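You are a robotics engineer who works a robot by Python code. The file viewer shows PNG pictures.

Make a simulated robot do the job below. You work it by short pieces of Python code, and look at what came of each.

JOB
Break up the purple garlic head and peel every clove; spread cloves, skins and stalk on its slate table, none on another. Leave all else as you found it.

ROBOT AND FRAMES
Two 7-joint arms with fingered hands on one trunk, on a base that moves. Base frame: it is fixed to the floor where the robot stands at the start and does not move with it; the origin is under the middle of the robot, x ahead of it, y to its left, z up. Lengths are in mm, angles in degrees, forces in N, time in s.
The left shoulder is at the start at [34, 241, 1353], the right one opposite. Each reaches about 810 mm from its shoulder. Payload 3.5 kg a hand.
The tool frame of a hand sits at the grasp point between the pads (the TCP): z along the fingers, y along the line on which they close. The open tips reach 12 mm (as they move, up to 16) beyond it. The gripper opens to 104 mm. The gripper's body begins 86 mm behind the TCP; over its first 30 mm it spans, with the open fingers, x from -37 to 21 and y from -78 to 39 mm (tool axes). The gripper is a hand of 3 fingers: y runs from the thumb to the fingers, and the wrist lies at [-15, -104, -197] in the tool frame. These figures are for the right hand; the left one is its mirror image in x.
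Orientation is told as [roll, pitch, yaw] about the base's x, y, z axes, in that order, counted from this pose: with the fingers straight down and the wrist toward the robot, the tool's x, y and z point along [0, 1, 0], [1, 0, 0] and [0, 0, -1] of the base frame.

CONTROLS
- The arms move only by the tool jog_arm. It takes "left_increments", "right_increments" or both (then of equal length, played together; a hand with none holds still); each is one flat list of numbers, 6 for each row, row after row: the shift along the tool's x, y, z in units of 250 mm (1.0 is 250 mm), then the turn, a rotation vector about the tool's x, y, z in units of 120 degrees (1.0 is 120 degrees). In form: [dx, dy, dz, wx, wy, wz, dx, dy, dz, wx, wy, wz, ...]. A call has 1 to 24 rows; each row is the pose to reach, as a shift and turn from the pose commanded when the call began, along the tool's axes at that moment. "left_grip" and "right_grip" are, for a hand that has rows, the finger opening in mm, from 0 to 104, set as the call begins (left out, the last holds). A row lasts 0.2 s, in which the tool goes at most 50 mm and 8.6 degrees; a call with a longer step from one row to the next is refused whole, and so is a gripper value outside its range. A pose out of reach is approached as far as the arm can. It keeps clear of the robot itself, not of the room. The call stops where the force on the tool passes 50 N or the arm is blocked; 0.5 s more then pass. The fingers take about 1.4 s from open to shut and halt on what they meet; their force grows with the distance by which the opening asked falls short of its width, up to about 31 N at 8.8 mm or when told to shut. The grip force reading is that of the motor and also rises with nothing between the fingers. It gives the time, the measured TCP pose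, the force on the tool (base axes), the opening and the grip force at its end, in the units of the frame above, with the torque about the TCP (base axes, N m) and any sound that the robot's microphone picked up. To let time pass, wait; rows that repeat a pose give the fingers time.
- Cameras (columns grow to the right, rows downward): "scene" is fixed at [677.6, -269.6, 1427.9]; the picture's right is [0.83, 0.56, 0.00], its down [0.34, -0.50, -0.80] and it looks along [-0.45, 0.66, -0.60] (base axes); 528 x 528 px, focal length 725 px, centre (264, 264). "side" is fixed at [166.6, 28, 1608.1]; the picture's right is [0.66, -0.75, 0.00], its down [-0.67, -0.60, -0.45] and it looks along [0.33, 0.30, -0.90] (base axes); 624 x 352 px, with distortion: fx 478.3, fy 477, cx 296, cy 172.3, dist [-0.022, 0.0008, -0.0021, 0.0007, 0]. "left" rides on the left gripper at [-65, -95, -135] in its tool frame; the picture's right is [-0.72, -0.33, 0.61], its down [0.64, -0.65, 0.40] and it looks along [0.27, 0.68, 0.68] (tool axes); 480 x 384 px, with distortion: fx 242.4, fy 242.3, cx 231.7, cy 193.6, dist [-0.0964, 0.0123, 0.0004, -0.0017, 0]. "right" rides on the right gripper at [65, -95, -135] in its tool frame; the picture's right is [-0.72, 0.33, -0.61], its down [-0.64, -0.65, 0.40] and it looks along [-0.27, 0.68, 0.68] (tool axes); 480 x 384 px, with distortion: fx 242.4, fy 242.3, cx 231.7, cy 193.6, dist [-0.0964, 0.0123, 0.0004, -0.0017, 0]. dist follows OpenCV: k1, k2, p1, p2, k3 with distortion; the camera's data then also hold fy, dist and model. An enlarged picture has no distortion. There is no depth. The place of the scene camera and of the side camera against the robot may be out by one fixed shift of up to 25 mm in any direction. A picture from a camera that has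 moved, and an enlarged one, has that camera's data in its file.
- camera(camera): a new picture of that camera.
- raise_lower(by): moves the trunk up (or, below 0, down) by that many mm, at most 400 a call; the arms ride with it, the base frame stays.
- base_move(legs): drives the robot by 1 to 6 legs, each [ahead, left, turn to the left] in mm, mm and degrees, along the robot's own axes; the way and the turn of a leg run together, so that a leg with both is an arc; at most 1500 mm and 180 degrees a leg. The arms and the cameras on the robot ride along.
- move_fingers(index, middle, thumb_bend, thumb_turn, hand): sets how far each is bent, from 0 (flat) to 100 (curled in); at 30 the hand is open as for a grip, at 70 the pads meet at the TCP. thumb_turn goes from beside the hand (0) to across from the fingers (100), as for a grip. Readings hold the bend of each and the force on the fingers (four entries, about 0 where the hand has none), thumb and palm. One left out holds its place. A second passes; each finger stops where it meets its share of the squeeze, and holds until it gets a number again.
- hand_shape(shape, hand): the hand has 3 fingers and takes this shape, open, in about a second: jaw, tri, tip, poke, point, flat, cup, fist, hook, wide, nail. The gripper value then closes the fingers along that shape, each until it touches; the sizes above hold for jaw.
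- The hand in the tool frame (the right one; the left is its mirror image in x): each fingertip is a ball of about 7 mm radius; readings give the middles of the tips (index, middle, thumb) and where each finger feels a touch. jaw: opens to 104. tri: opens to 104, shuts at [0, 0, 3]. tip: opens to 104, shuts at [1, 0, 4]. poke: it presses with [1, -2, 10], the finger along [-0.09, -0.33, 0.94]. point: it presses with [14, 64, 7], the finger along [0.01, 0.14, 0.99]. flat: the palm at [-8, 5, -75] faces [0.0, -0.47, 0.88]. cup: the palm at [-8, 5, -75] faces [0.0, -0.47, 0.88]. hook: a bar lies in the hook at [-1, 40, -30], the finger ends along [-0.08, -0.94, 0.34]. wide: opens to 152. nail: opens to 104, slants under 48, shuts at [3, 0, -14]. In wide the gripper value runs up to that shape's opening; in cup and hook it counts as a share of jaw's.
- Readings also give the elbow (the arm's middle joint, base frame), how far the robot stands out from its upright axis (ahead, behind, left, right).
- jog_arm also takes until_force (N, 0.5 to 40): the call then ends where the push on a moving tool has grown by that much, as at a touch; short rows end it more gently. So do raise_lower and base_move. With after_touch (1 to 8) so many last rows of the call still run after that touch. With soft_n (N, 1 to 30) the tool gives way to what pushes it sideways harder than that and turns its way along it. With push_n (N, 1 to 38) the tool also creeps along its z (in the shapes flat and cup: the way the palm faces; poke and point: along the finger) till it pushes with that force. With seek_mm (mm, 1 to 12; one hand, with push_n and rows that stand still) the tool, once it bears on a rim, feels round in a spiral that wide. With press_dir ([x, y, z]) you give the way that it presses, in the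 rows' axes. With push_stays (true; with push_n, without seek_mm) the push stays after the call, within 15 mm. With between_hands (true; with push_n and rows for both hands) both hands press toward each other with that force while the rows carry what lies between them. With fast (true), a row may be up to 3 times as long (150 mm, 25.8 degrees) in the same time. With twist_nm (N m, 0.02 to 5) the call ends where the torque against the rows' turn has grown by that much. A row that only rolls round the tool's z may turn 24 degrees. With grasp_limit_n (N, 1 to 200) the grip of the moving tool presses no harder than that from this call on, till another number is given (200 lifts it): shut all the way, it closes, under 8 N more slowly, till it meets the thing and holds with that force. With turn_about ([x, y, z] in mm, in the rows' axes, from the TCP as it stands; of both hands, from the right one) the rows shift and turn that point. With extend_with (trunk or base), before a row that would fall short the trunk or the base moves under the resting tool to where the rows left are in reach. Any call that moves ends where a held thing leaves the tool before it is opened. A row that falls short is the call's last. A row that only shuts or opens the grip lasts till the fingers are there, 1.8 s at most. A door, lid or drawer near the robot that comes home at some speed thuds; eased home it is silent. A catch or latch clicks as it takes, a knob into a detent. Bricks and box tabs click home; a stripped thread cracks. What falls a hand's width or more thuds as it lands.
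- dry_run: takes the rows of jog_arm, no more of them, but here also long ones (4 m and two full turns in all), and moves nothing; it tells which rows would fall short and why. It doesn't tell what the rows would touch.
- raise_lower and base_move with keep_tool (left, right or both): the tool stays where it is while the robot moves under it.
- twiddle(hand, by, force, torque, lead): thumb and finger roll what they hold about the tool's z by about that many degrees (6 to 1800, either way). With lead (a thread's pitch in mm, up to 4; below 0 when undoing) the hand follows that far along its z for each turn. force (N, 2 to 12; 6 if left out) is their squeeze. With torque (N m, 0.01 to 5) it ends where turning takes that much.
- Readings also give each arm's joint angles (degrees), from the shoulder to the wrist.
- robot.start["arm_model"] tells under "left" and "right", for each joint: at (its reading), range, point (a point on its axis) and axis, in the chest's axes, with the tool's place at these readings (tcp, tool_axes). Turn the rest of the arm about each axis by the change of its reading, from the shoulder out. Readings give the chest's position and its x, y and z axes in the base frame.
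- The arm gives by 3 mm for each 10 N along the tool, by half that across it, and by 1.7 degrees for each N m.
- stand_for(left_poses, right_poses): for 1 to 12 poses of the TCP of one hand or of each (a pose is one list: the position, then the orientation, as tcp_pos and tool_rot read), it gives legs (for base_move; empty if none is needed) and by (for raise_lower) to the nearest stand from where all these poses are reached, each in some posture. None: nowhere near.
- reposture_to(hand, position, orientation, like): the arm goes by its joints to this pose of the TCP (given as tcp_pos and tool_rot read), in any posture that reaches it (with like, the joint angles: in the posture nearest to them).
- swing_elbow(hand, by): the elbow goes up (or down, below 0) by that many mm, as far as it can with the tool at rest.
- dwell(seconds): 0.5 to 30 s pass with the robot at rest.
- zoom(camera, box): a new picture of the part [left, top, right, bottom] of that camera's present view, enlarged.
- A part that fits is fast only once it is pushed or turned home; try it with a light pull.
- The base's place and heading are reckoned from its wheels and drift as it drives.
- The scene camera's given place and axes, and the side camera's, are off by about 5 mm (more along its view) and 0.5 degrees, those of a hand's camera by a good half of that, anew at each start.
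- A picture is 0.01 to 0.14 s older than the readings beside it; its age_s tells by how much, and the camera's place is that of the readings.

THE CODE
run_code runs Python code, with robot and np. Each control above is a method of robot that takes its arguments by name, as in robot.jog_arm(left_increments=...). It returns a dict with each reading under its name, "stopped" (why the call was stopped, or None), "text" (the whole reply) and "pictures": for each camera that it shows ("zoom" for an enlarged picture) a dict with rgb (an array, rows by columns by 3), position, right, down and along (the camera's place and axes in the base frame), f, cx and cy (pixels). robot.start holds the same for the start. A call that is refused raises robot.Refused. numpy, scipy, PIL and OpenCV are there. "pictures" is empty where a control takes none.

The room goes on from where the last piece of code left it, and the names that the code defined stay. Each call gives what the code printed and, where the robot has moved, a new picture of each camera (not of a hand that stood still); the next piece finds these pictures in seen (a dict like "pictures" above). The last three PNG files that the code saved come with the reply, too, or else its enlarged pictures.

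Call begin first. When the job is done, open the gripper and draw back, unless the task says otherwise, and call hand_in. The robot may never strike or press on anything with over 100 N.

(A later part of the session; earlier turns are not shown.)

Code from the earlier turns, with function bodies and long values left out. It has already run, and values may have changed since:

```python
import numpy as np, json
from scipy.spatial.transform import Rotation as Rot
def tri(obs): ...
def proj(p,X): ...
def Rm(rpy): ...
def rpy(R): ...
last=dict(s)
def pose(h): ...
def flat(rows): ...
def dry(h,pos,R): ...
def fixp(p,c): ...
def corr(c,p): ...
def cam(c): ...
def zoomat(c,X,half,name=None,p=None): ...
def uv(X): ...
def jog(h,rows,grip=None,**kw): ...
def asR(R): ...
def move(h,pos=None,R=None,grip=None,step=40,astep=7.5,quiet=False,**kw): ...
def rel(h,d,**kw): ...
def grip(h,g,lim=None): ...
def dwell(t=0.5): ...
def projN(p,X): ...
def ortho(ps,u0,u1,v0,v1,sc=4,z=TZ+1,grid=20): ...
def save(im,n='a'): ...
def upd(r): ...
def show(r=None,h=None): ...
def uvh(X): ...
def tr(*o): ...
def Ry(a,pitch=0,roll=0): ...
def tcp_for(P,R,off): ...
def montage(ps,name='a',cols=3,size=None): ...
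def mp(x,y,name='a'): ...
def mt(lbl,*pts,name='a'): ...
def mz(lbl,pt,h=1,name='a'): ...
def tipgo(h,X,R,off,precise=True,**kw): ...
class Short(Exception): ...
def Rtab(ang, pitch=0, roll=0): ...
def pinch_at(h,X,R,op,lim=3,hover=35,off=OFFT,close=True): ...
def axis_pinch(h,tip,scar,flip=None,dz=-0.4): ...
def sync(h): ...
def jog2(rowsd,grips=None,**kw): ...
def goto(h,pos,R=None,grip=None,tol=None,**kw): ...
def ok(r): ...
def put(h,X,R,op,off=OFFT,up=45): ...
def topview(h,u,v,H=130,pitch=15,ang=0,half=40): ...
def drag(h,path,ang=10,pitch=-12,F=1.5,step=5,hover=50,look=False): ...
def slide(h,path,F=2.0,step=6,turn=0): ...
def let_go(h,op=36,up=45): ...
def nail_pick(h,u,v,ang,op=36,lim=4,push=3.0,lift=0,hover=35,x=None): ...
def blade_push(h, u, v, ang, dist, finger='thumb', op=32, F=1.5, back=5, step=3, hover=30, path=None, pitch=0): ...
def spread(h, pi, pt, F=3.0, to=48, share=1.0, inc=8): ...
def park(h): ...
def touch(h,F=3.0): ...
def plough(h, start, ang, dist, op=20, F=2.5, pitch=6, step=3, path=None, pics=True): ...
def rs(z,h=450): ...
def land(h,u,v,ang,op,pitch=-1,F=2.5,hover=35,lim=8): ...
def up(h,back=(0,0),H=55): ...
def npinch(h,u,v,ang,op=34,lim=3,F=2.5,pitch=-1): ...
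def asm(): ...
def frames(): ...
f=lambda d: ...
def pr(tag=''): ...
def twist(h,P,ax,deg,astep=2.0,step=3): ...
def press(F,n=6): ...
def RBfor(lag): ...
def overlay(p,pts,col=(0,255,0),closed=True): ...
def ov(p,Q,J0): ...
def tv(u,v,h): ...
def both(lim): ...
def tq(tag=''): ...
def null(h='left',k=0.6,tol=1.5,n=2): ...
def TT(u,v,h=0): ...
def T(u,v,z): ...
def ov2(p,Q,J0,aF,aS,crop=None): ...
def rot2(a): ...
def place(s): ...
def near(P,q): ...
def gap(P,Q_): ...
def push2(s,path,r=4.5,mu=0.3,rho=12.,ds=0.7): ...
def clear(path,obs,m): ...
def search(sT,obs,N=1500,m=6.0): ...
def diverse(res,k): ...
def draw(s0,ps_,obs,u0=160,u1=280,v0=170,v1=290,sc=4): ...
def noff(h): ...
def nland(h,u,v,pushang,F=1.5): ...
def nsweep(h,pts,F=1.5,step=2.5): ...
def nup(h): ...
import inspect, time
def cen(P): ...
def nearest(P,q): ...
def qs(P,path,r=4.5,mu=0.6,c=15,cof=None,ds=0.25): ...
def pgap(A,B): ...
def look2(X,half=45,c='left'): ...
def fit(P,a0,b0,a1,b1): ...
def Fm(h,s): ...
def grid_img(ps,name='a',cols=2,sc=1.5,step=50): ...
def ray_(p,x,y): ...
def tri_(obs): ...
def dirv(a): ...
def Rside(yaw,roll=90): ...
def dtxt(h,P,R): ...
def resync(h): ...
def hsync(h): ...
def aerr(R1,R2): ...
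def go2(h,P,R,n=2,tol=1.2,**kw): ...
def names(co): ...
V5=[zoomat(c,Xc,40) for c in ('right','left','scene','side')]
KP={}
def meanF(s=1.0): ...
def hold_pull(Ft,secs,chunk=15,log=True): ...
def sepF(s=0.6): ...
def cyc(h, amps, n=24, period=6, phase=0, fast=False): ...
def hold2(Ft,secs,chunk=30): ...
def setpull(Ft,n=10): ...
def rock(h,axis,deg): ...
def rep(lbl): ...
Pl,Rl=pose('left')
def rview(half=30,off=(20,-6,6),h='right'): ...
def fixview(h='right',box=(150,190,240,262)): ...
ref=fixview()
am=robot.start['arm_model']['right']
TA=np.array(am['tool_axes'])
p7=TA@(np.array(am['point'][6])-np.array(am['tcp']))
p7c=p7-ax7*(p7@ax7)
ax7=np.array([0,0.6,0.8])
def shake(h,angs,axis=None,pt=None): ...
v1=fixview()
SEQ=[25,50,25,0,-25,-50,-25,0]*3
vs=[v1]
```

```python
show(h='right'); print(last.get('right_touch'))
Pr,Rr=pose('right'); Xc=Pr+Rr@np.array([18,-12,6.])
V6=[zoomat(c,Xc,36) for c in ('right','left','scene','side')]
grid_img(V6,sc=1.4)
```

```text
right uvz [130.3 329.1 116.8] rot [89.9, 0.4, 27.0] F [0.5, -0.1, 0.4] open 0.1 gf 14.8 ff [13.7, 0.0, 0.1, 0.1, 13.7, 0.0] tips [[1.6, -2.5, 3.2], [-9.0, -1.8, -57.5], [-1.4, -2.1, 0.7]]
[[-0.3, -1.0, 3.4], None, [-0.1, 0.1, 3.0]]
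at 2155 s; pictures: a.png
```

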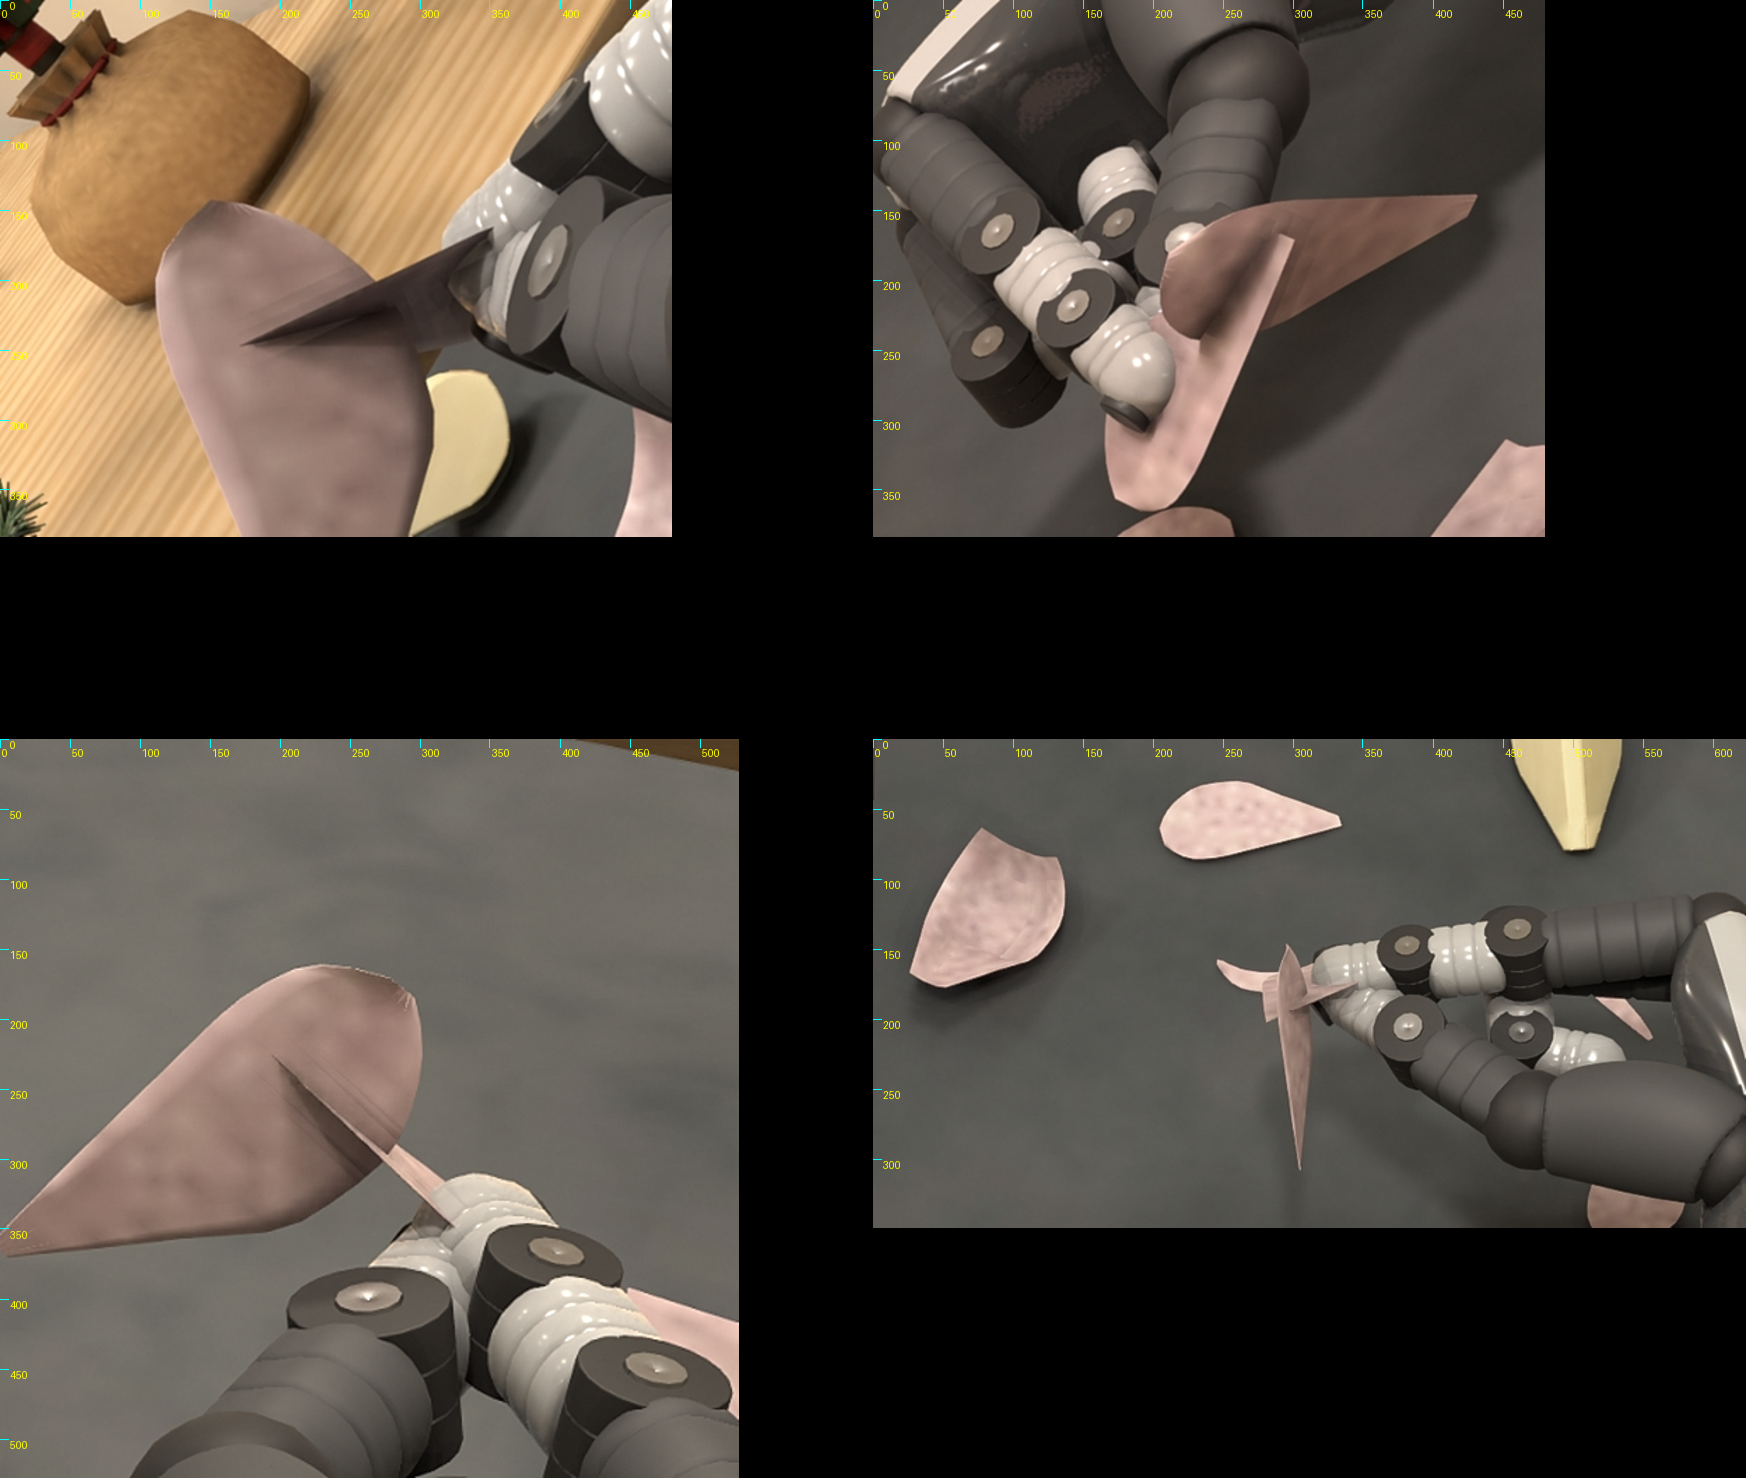

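```python
grip('right',0,7)
show(h='right')
Pr,Rr=pose('right'); Xc=Pr+Rr@np.array([14,-12,6.])
V6=[zoomat(c,Xc,40) for c in ('right','left','scene','side')]
grid_img(V6,sc=1.5)
```

```text
right uvz [130.3 329.5 117. ] rot [89.9, 0.2, 27.1] F [0.0, -0.4, 0.9] open 0.1 gf 8.6 ff [9.9, 0.1, 0.0, 0.1, 9.2, 0.0] tips [[1.8, -1.1, 1.5], [-9.0, -1.8, -57.5], [-1.6, -3.0, 1.2]]
at 2155 s; pictures: scene, side, a.png
```

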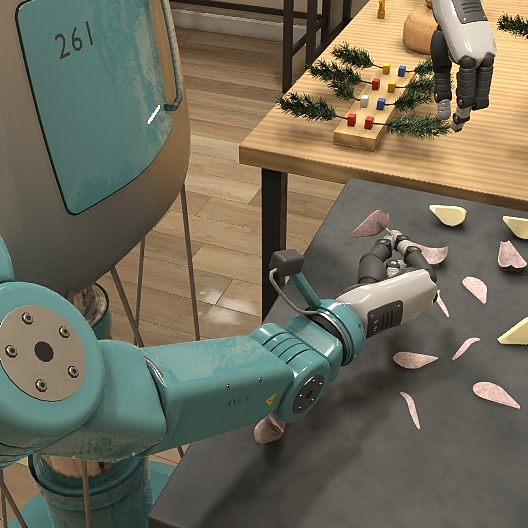

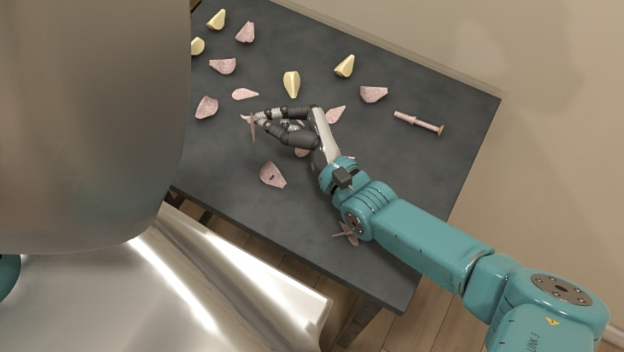

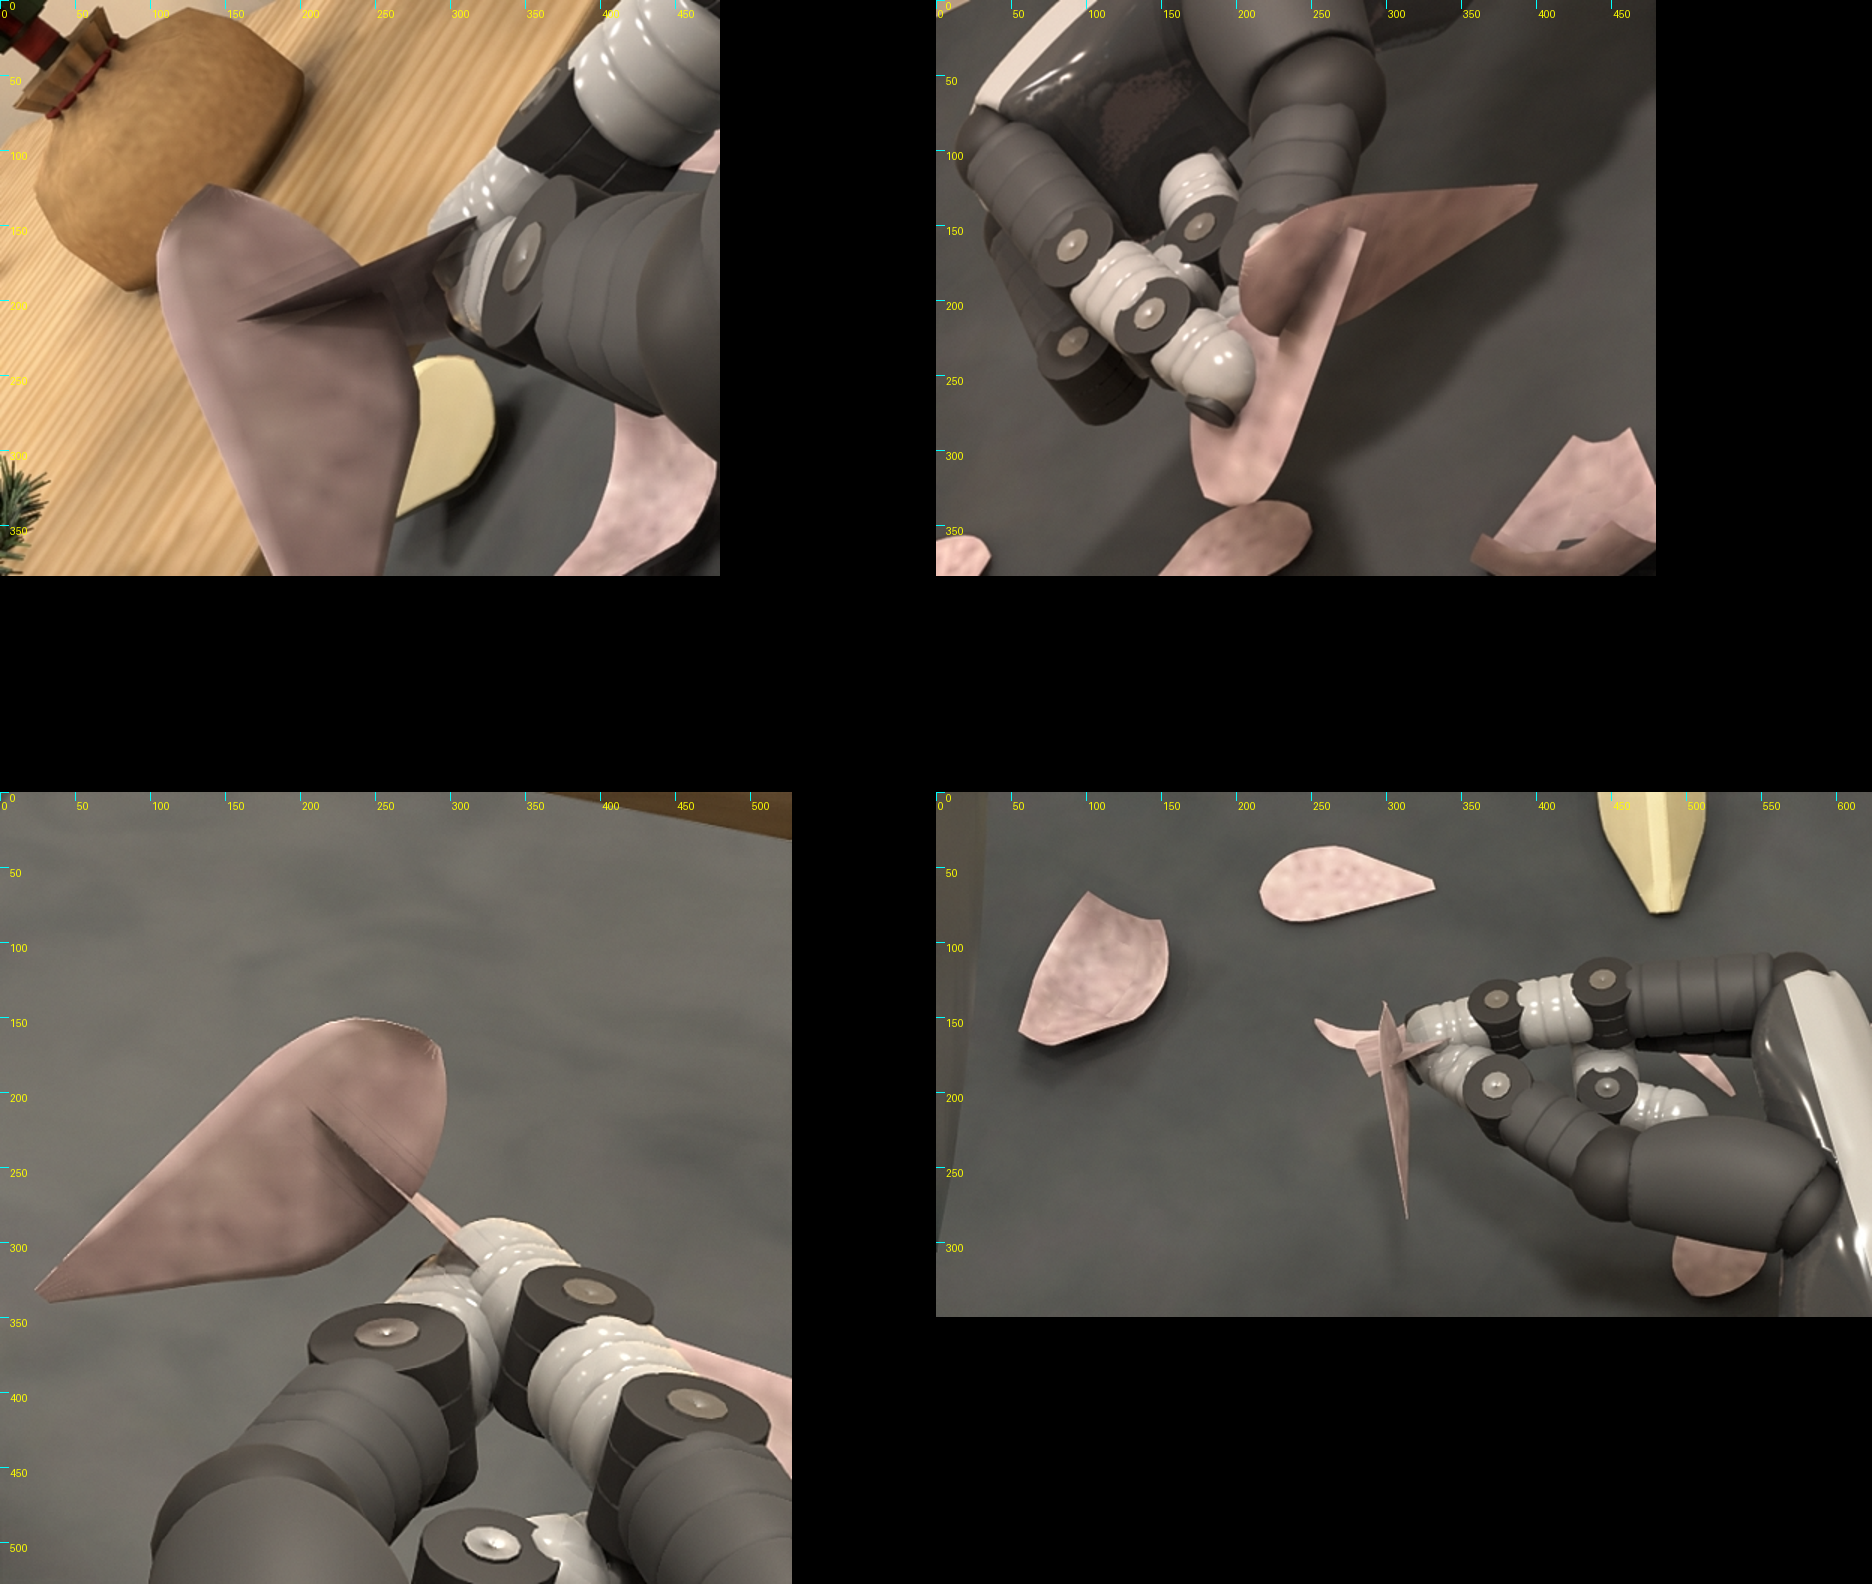

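```python
def tri_set(Vs,KK):
    out={}
    for k,ob in KK.items():
        X_,e=tri_([(Vs[i],x,y) for i,x,y in ob]); out[k]=X_; print(k,uvh(X_).round(1),e)
    return out
K6=tri_set(V6,{'Atip':[(1,398.7,130),(2,28.7,336),(3,314,284)],
'Abase':[(0,127.7,134),(1,204.7,174.7),(2,281,162.7),(3,299,141)],
'outer':[(0,158.7,214),(2,206,210),(3,300.7,182.7)],
'inner':[(0,261,212),(1,228.7,224.7),(2,265,277)],
'Btip':[(1,280.7,154),(3,292,188)]})
K5=dict(KP); K5['Btip']=tri_([(V5[1],222,168),(V5[3],282.5,154)])[0]
def aframe(Kk):
    e1_=Kk['Atip']-Kk['Abase']; e1_/=np.linalg.norm(e1_)
    e2_=Kk['outer']-Kk['inner']; e2_-=e1_*(e2_@e1_); e2_/=np.linalg.norm(e2_)
    M=np.c_[e1_,e2_,np.cross(e1_,e2_)]
    return {k:(M.T@(v-Kk['Abase'])).round(1) for k,v in Kk.items()}
print(aframe(K5)); print(aframe(K6))
```

```text
Atip [ 84.1 313.6 118.8] [0.6, 0.6, 0.8]
Abase [116.7 338.  147.2] [2.2, 1.0, 0.6, 1.4]
outer [107.  330.6 139.7] [0.5, 0.3, 0.3]
inner [117.6 335.4 125.8] [0.9, 1.2, 0.4]
Btip [103.7 332.1 139.5] [0.4, 0.4]
{'Atip': array([50.,  0., -0.]), 'outer': array([15.6,  4.2, -0.5]), 'inner': array([ 11.6, -16.1,  -0.5]), 'Abase': array([0., 0., 0.]), 'Btip': array([17.4,  7.6,  2.6])}
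{'Atip': array([49.7, -0. , -0. ]), 'Abase': array([0., 0., 0.]), 'outer': array([14.4,  0.9, -0.3]), 'inner': array([ 13. , -17.2,  -0.3]), 'Btip': array([15.9,  2.2,  2.8])}
at 2155 s; pictures: none, as the robot has not moved
```

```python
from scipy.optimize import least_squares
def FK(h,q):
    am=robot.start['arm_model'][h]
    Rc=np.eye(3); tc=np.zeros(3); pts=[];axs=[]
    for i in range(7):
        a_=np.array(am['axis'][i],float); a_/=np.linalg.norm(a_); p_=np.array(am['point'][i],float)
        pts.append(Rc@p_+tc); axs.append(Rc@a_)
        Ri=Rot.from_rotvec(a_*np.radians(q[i]-am['at'][i])).as_matrix()
        tc=Rc@(p_-Ri@p_)+tc; Rc=Rc@Ri
    P=Rc@np.array(am['tcp'])+tc; R=Rc@np.array(am['tool_axes']).T
    CA=np.array(last['chest axes']).T; CP=np.array(last['chest position'])
    return CA@P+CP, CA@R, [CA@p+CP for p in pts], [CA@a for a in axs]
qn=np.array(last['right_joint angles']); Pf,Rf,pts,axs=FK('right',qn)
print(Pf,pose('right')[0],aerr(Rf,pose('right')[1]))
def axis_in_tool(h,q,j=4):
    Pf,Rf,pts,axs=FK(h,q); a_=Rf.T@axs[j]; p_=Rf.T@(pts[j]-Pf); a_=a_*np.sign(a_[2]); return a_,p_
def miss(h,q,tg,j=4):
    a_,p_=axis_in_tool(h,q,j); d_=np.array(tg)-p_; return d_-a_*(d_@a_)
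print(axis_in_tool('right',qn), miss('right',qn,(4,-4,4)), miss('right',qn,(4,-4,4),6))
for s6,s7 in ((10,40),(-10,40),(10,140),(-10,-40),(10,-140),(-10,140)):
    sol=least_squares(lambda x:miss('right',np.r_[qn[:5],x],(4,-4,4)),[s6,s7]); print(sol.x.round(1),sol.fun.round(2))
```

```text
[438.88 324.26 977.44] [438.5 324.6 977. ] 0.08761030467441638
(array([-0.5 ,  0.49,  0.72]), array([  79.82, -196.58, -332.77])) [110.99  11.26  70.16] [ 19.03 -32.67  24.65]
[ 11.5 -25. ] [-0.   -0.   -0.01]
[ 11.5 -25. ] [-0.   -0.   -0.01]
[-11.5 155.1] [-0.   -0.   -0.01]
[ 11.5 -25. ] [-0.   -0.   -0.01]
[ 11.5 -25. ] [-0.   -0.   -0.01]
[-11.5 155.1] [-0.   -0.   -0.01]
at 2155 s; pictures: none, as the robot has not moved
```

```python
q0=np.array(last['right_joint angles'])
print(shake('right',[25,50])); print((np.array(last['right_joint angles'])-q0).round(1))
print(shake('right',[-25,-50])); print((np.array(last['right_joint angles'])-q0).round(1))
hsync('right')
# candidate postures: wrist fixed at the wanted angles, tool over a free spot
def solve_post(h,Xt,j6,j7,j5,qs_):
    def res_(x):
        q=np.r_[x,j5,j6,j7]; Pf,Rf,pts,axs=FK(h,q)
        return np.r_[Pf-Xt,0.05*(x-qs_[:4])]
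    s_=least_squares(res_,qs_[:4]); q=np.r_[s_.x,j5,j6,j7]; Pf,Rf,pts,axs=FK(h,q)
    return q,Pf,Rf,pts,axs
for j6,j7,j5 in ((-11.5,155,-15),(-11.5,155,30),(11.5,-25,60),(11.5,-25,110)):
    q,Pf,Rf,pts,axs=solve_post('right',TT(200,160,75),j6,j7,j5,np.array([50,45,-80,95.]))
    print(q.round(),uvh(Pf).round(),rpy(Rf).round(),'elbow',uvh(pts[3]).round(),'wrist',uvh(pts[5]).round(),'cam',uvh(Pf+Rf@[65,-95,-135]).round(),round(aerr(Rf,pose('right')[1])))
```

```text
(None, 0.9, [5.4, 5.4])
[ 5.3 -1.1 -8.5  0.1 10.4  4.7 45.2]
(None, 0.8, [5.0, 5.2])
[ 0.3 -0.2 -0.8 -0.3  1.   0.7 -0.8]
[ 45.  45. -85.  97. -15. -12. 155.] [200. 160.  75.] [64. 12.  4.] elbow [ -62. -208.  297.] wrist [ 88. -10. 168.] cam [119.  78. 210.] 35
[ 45.  45. -85.  96.  30. -12. 155.] [200. 160.  75.] [79. 51. -7.] elbow [ -61. -208.  298.] wrist [ 91. -10. 170.] cam [170.  43. 205.] 58
[ 44.  45. -85.  95.  60.  12. -25.] [200. 160.  75.] [-20. -37.  85.] elbow [ -63. -208.  296.] wrist [ 88. -12. 163.] cam [ 55.  61. 100.] 106
[ 44.  45. -85.  96. 110.  12. -25.] [200. 160.  75.] [ 33. -28.  33.] elbow [ -63. -208.  296.] wrist [ 86. -10. 165.] cam [ 63.  88. 162.] 62
at 2157 s; pictures: scene, side
```

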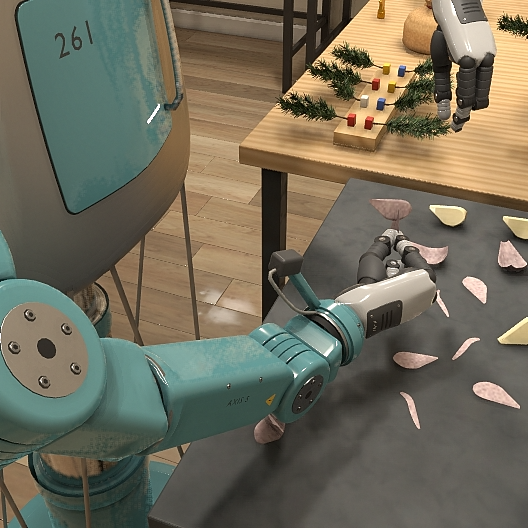

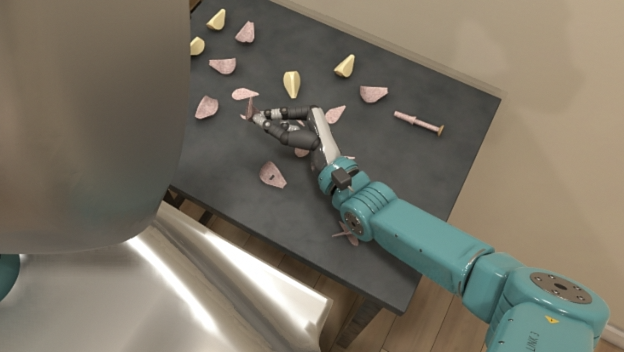

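```python
def Jac(h,q):
    Pf,Rf,pts,axs=FK(h,q)
    return Pf,Rf,np.array([np.r_[np.cross(a_,Pf-p_),a_] for p_,a_ in zip(pts,axs)]).T
def drift_model(h,q0,axis,pt,pitch=0,amp=45,oB=np.array([5,0,3.]),pad=np.array([0,0,3.5]),n=3,verbose=False):
    axis=np.array(axis,float)/np.linalg.norm(axis); out=[];qs_=[];qd_=[]
    for sg in (1,-1):
        q=np.array(q0,float); dth=np.radians(amp/n)*sg
        for i in range(n):
            for half in (0,1):
                qq=q if half==0 else q+np.degrees(qd)*dth/2
                Pf,Rf,J=Jac(h,qq); w=Rf@axis; v=np.cross(w,-Rf@np.array(pt,float))+w*pitch
                qd=np.linalg.pinv(J)@np.r_[v,w]
            eps=0.02; pp=[]
            for s_ in (-1,0,1):
                Pe,Re,_,_=FK(h,qq+np.degrees(qd)*eps*s_); pp.append(Pe+Re@pad)
            apad=(pp[0]-2*pp[1]+pp[2])/eps**2
            aB=np.cross(w,np.cross(w,Rf@(pad-oB)))
            out.append(Rf.T@(aB-apad)); qd_.append(qd)
            q=q+np.degrees(qd)*dth
        qs_.append(q)
    return np.mean(out,0),np.abs(qd_).max(0),qs_
qn=np.array(last['right_joint angles'])
print(drift_model('right',qn,ax7,p7c))
for axs_,pt in (((0,0,1),(0,0,0)),((0.09,0.46,0.88),(4,0,4)),((0,0.6,0.8),(4,0,4)),((0,1,0),(4,0,4)),((0,0.6,0.8),(40,-30,30))):
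    dm=drift_model('right',qn,axs_,pt); print(axs_,pt,dm[0].round(),dm[1].round(2))
```

```text
(array([ 28.56, -35.31,  32.89]), array([0.12, 0.02, 0.19, 0.  , 0.3 , 0.09, 0.93]), [array([  52.85,   20.  , -107.62,   77.07,   65.18,   34.76,  125.3 ]), array([ 43.29,  21.48, -92.17,  76.88,  44.08,  27.1 ,  46.37])])
(0, 0, 1) (0, 0, 0) [-28. 183. -18.] [0.33 0.53 0.12 1.16 0.55 1.04 0.54]
(0.09, 0.46, 0.88) (4, 0, 4) [ 27. -39.  38.] [0.19 0.07 0.32 0.01 0.3  0.1  1.07]
(0, 0.6, 0.8) (4, 0, 4) [ 26. -41.  41.] [0.14 0.08 0.29 0.2  0.28 0.24 0.89]
(0, 1, 0) (4, 0, 4) [-777.  904. -234.] [1.17 3.77 1.92 7.74 2.63 3.16 3.48]
(0, 0.6, 0.8) (40, -30, 30) [ 16. -34.  47.] [0.13 0.15 0.4  0.36 0.25 0.41 0.88]
at 2157 s; pictures: none, as the robot has not moved
```

```python
def opt_axis(h,q0,x0,target=(0,0),dvec=np.array([22,-6,2.]),oB=np.array([5,0,3.]),amp=45):
    def unpack(x):
        a_=np.array([x[0],x[1],1.]); a_/=np.linalg.norm(a_); return a_,np.array([x[2],x[3],0.]),x[4]
    def res_(x):
        a_,pt,pi_=unpack(x); dm,qd,qs_=drift_model(h,q0,a_,pt,pi_,amp=amp,oB=oB,n=2)
        return np.r_[dm[0]-target[0],dm[2]-target[1],0.08*dm[1],6*qd[:4],np.maximum(qd[4:]-1.05,0)*30,0.05*x[2],0.05*x[3],0.1*x[4]]
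    s_=least_squares(res_,x0,x_scale=[0.1,0.1,20,20,20],diff_step=None,max_nfev=40)
    a_,pt,pi_=unpack(s_.x); dm,qd,qs_=drift_model(h,q0,a_,pt,pi_,amp=amp,oB=oB)
    dl=dvec-a_*(dvec@a_)
    print('axis',a_.round(2),'pt',pt.round(),'pitch',round(pi_),'drift',dm.round(),'qd',qd.round(2),'lock',dl.round(),'cost',round(s_.cost))
    return a_,pt,pi_,s_.x
tw=time.time()
sols=[opt_axis('right',qn,x0) for x0 in ([0,0.75,0,0,0],[0,0.3,0,0,0],[-0.5,0.6,0,0,0],[0.4,0.5,0,0,0],[0,1.2,0,0,0])]
print(time.time()-tw)
```

```text
axis [-0.07  0.38  0.92] pt [-11. -52.   0.] pitch 88 drift [1. 2. 2.] qd [0.02 0.31 0.17 0.28 0.41 0.19 0.85] lock [22. -5.  4.] cost 48
axis [-0.09  0.35  0.93] pt [-43.  56.   0.] pitch -15 drift [-1. 44.  2.] qd [0.36 0.32 0.26 0.73 0.46 0.56 1.01] lock [22. -5.  4.] cost 27
axis [-0.02  0.46  0.89] pt [ 87. -13.   0.] pitch -9 drift [ 0. 27.  0.] qd [0.24 0.14 0.22 0.46 0.61 0.39 0.57] lock [22. -5.  3.] cost 18
axis [-0.09  0.35  0.93] pt [-42.  57.   0.] pitch -15 drift [-1. 44.  2.] qd [0.36 0.32 0.26 0.73 0.46 0.56 1.01] lock [22. -5.  4.] cost 27
axis [-0.09  0.35  0.93] pt [-43.  56.   0.] pitch -15 drift [-1. 44.  2.] qd [0.36 0.32 0.26 0.73 0.46 0.56 1.01] lock [22. -5.  4.] cost 27
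6.27157735824585
at 2157 s; pictures: none, as the robot has not moved
```

```python
def shake2(h,angs,sol):
    a_,pt,pi_=sol[:3]; rows=[]
    for an in angs:
        rv=a_*an; Rr_=Rot.from_rotvec(np.radians(rv)).as_matrix(); sh=pt-Rr_@pt+a_*pi_*np.radians(an)
        rows+=list(sh/250)+list(rv/120)
    t_=last['t']
    r=robot.jog_arm(**{h+'_increments':[float(x) for x in rows]},fast=True); upd(r)
    return r['stopped'],round(r['t']-t_,1),r[h+'_finger forces'][::4]
grip('right',0,6)
def both_views():
    Pr,Rr=pose('right'); return [fixview(box=(150,185,250,265)),zoomat('scene',Pr+Rr@np.array([18,-6,6.]),32)]
vs=both_views()
print(shake2('right',[20,40,20,0,-20,-40,-20,0],sols[2]), last['right_joint angles'])
print(shake2('right',SEQ,sols[2]), last['right_joint angles'])
vs+=both_views()
grid_img(vs,sc=1.3)
```

```text
(None, 2.0, [5.2, 5.2]) [48.5, 20.6, -100.4, 76.6, 56.7, 30.9, 84.4]
(None, 5.4, [5.9, 6.0]) [46.7, 21.3, -98.1, 77.2, 53.8, 29.9, 85.5]
at 2165 s; pictures: scene, side, a.png
```

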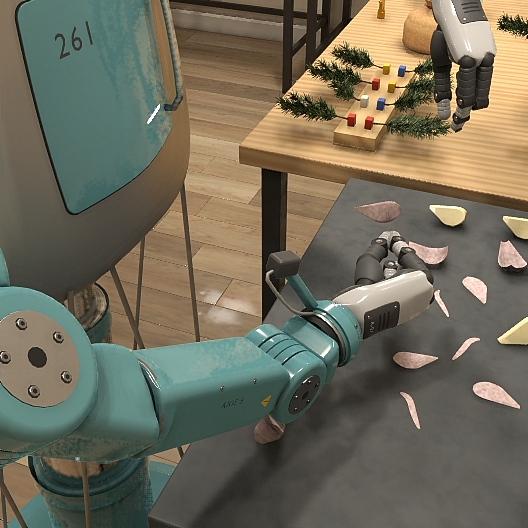

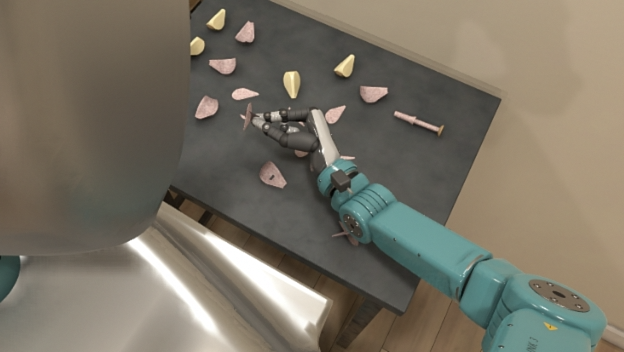

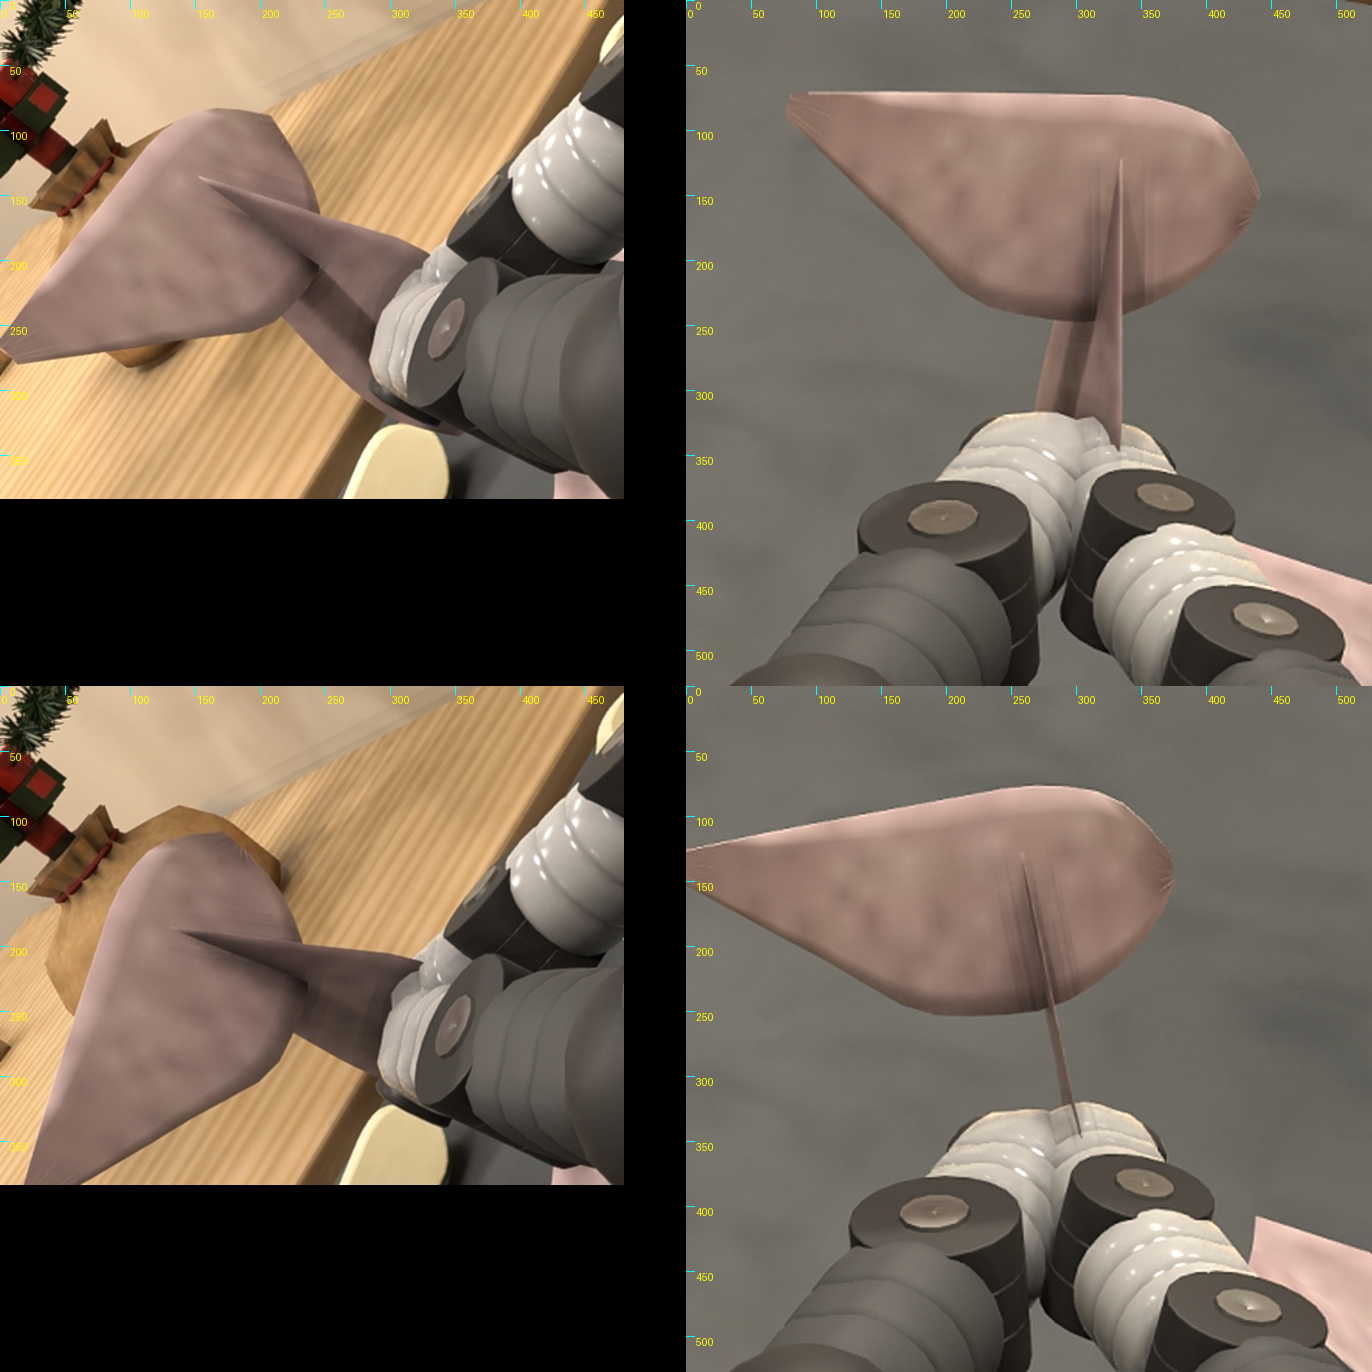

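```python
qn=np.array(last['right_joint angles'])
solA=opt_axis('right',qn,sols[2][3],target=(-8,-8))
def three_views():
    Pr,Rr=pose('right'); Xc=Pr+Rr@np.array([16,-6,6.])
    return [fixview(box=(140,185,240,265)),zoomat('scene',Xc,36),zoomat('left',Xc,36)]
vs=three_views()
for i in range(4):
    st=shake2('right',SEQ,solA); print(st, last['right_fingertips'][::2])
    if st[0] or min(st[2])<2: break
vs+=three_views()
grid_img(vs,cols=3,sc=1.2)
```

```text
axis [-0.    0.42  0.91] pt [ 95. -18.   0.] pitch -20 drift [-8. 45. -7.] qd [0.28 0.2  0.27 0.52 0.62 0.47 0.54] lock [22. -6.  3.] cost 27
(None, 5.5, [5.9, 5.9]) [[2.6, 0.8, 3.6], [-0.5, -5.4, 1.5]]
(None, 5.5, [6.0, 6.0]) [[2.0, 2.4, 4.0], [0.8, -5.4, 2.1]]
(None, 5.4, [5.4, 5.4]) [[2.0, 2.4, 4.0], [0.5, -5.1, 2.1]]
(None, 5.4, [4.6, 4.5]) [[2.0, 2.4, 4.0], [0.8, -3.2, 2.1]]
at 2187 s; pictures: scene, side, a.png
```

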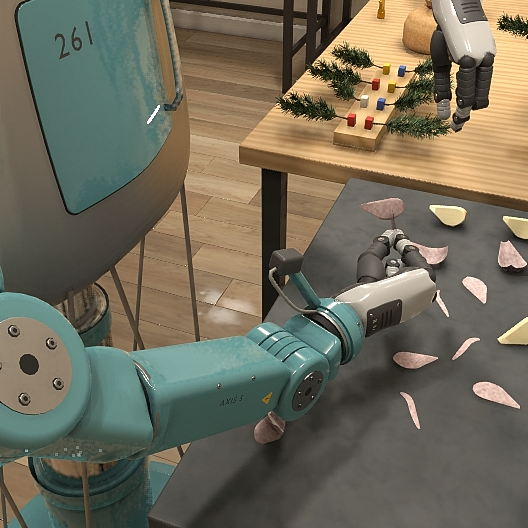

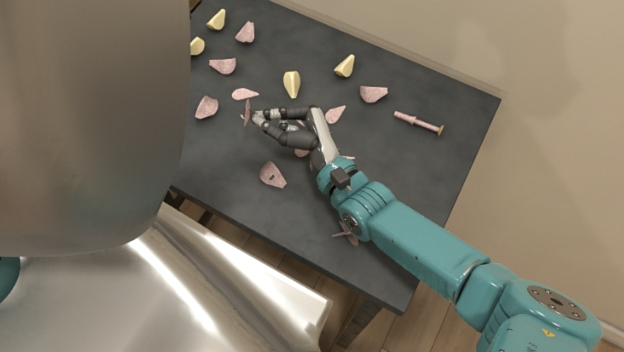

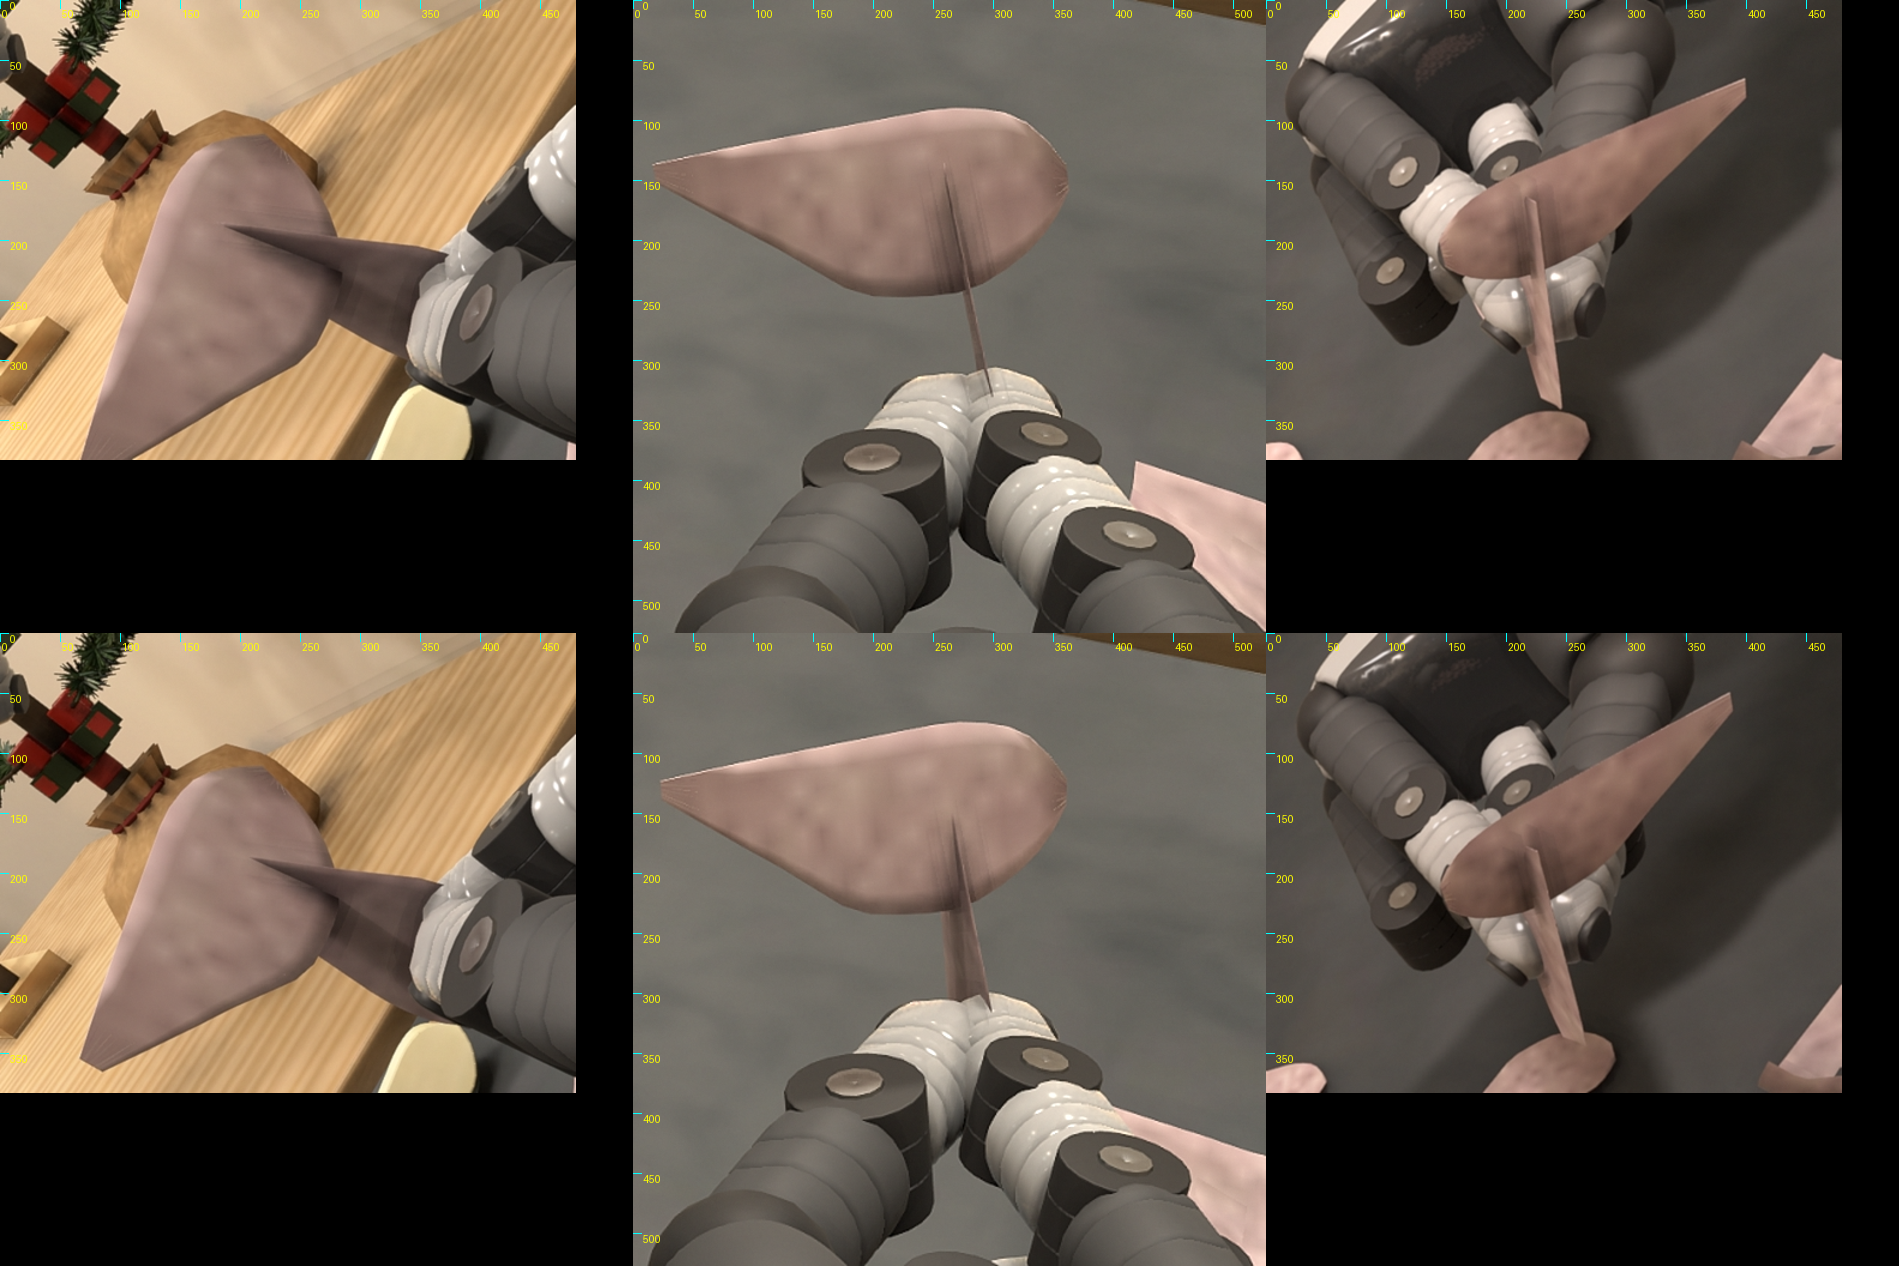

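```python
solB=opt_axis('right',np.array(last['right_joint angles']),solA[3],target=(-8,-14))
for i in range(4):
    st=shake2('right',SEQ,solB); print(st, last['right_fingertips'][::2])
    if st[0] or min(st[2])<2: break
vs=vs[3:]+three_views()
grid_img(vs,cols=3,sc=1.2)
```

```text
axis [0.   0.39 0.92] pt [ 92. -12.   0.] pitch -34 drift [ -7.  55. -13.] qd [0.26 0.24 0.26 0.55 0.55 0.5  0.53] lock [22. -6.  2.] cost 35
(None, 5.2, [7.0, 6.9]) [[2.0, 1.2, 3.6], [-1.3, -5.2, 1.7]]
(None, 5.4, [6.5, 6.5]) [[2.0, 1.2, 3.6], [0.2, -4.5, 2.6]]
(None, 5.2, [5.8, 5.8]) [[1.4, 2.4, 3.8], [1.3, -5.2, 1.6]]
(None, 5.5, [5.8, 5.8]) [[1.5, 3.2, 3.1], [-0.2, -4.0, 2.9]]
at 2208 s; pictures: scene, side, a.png
```

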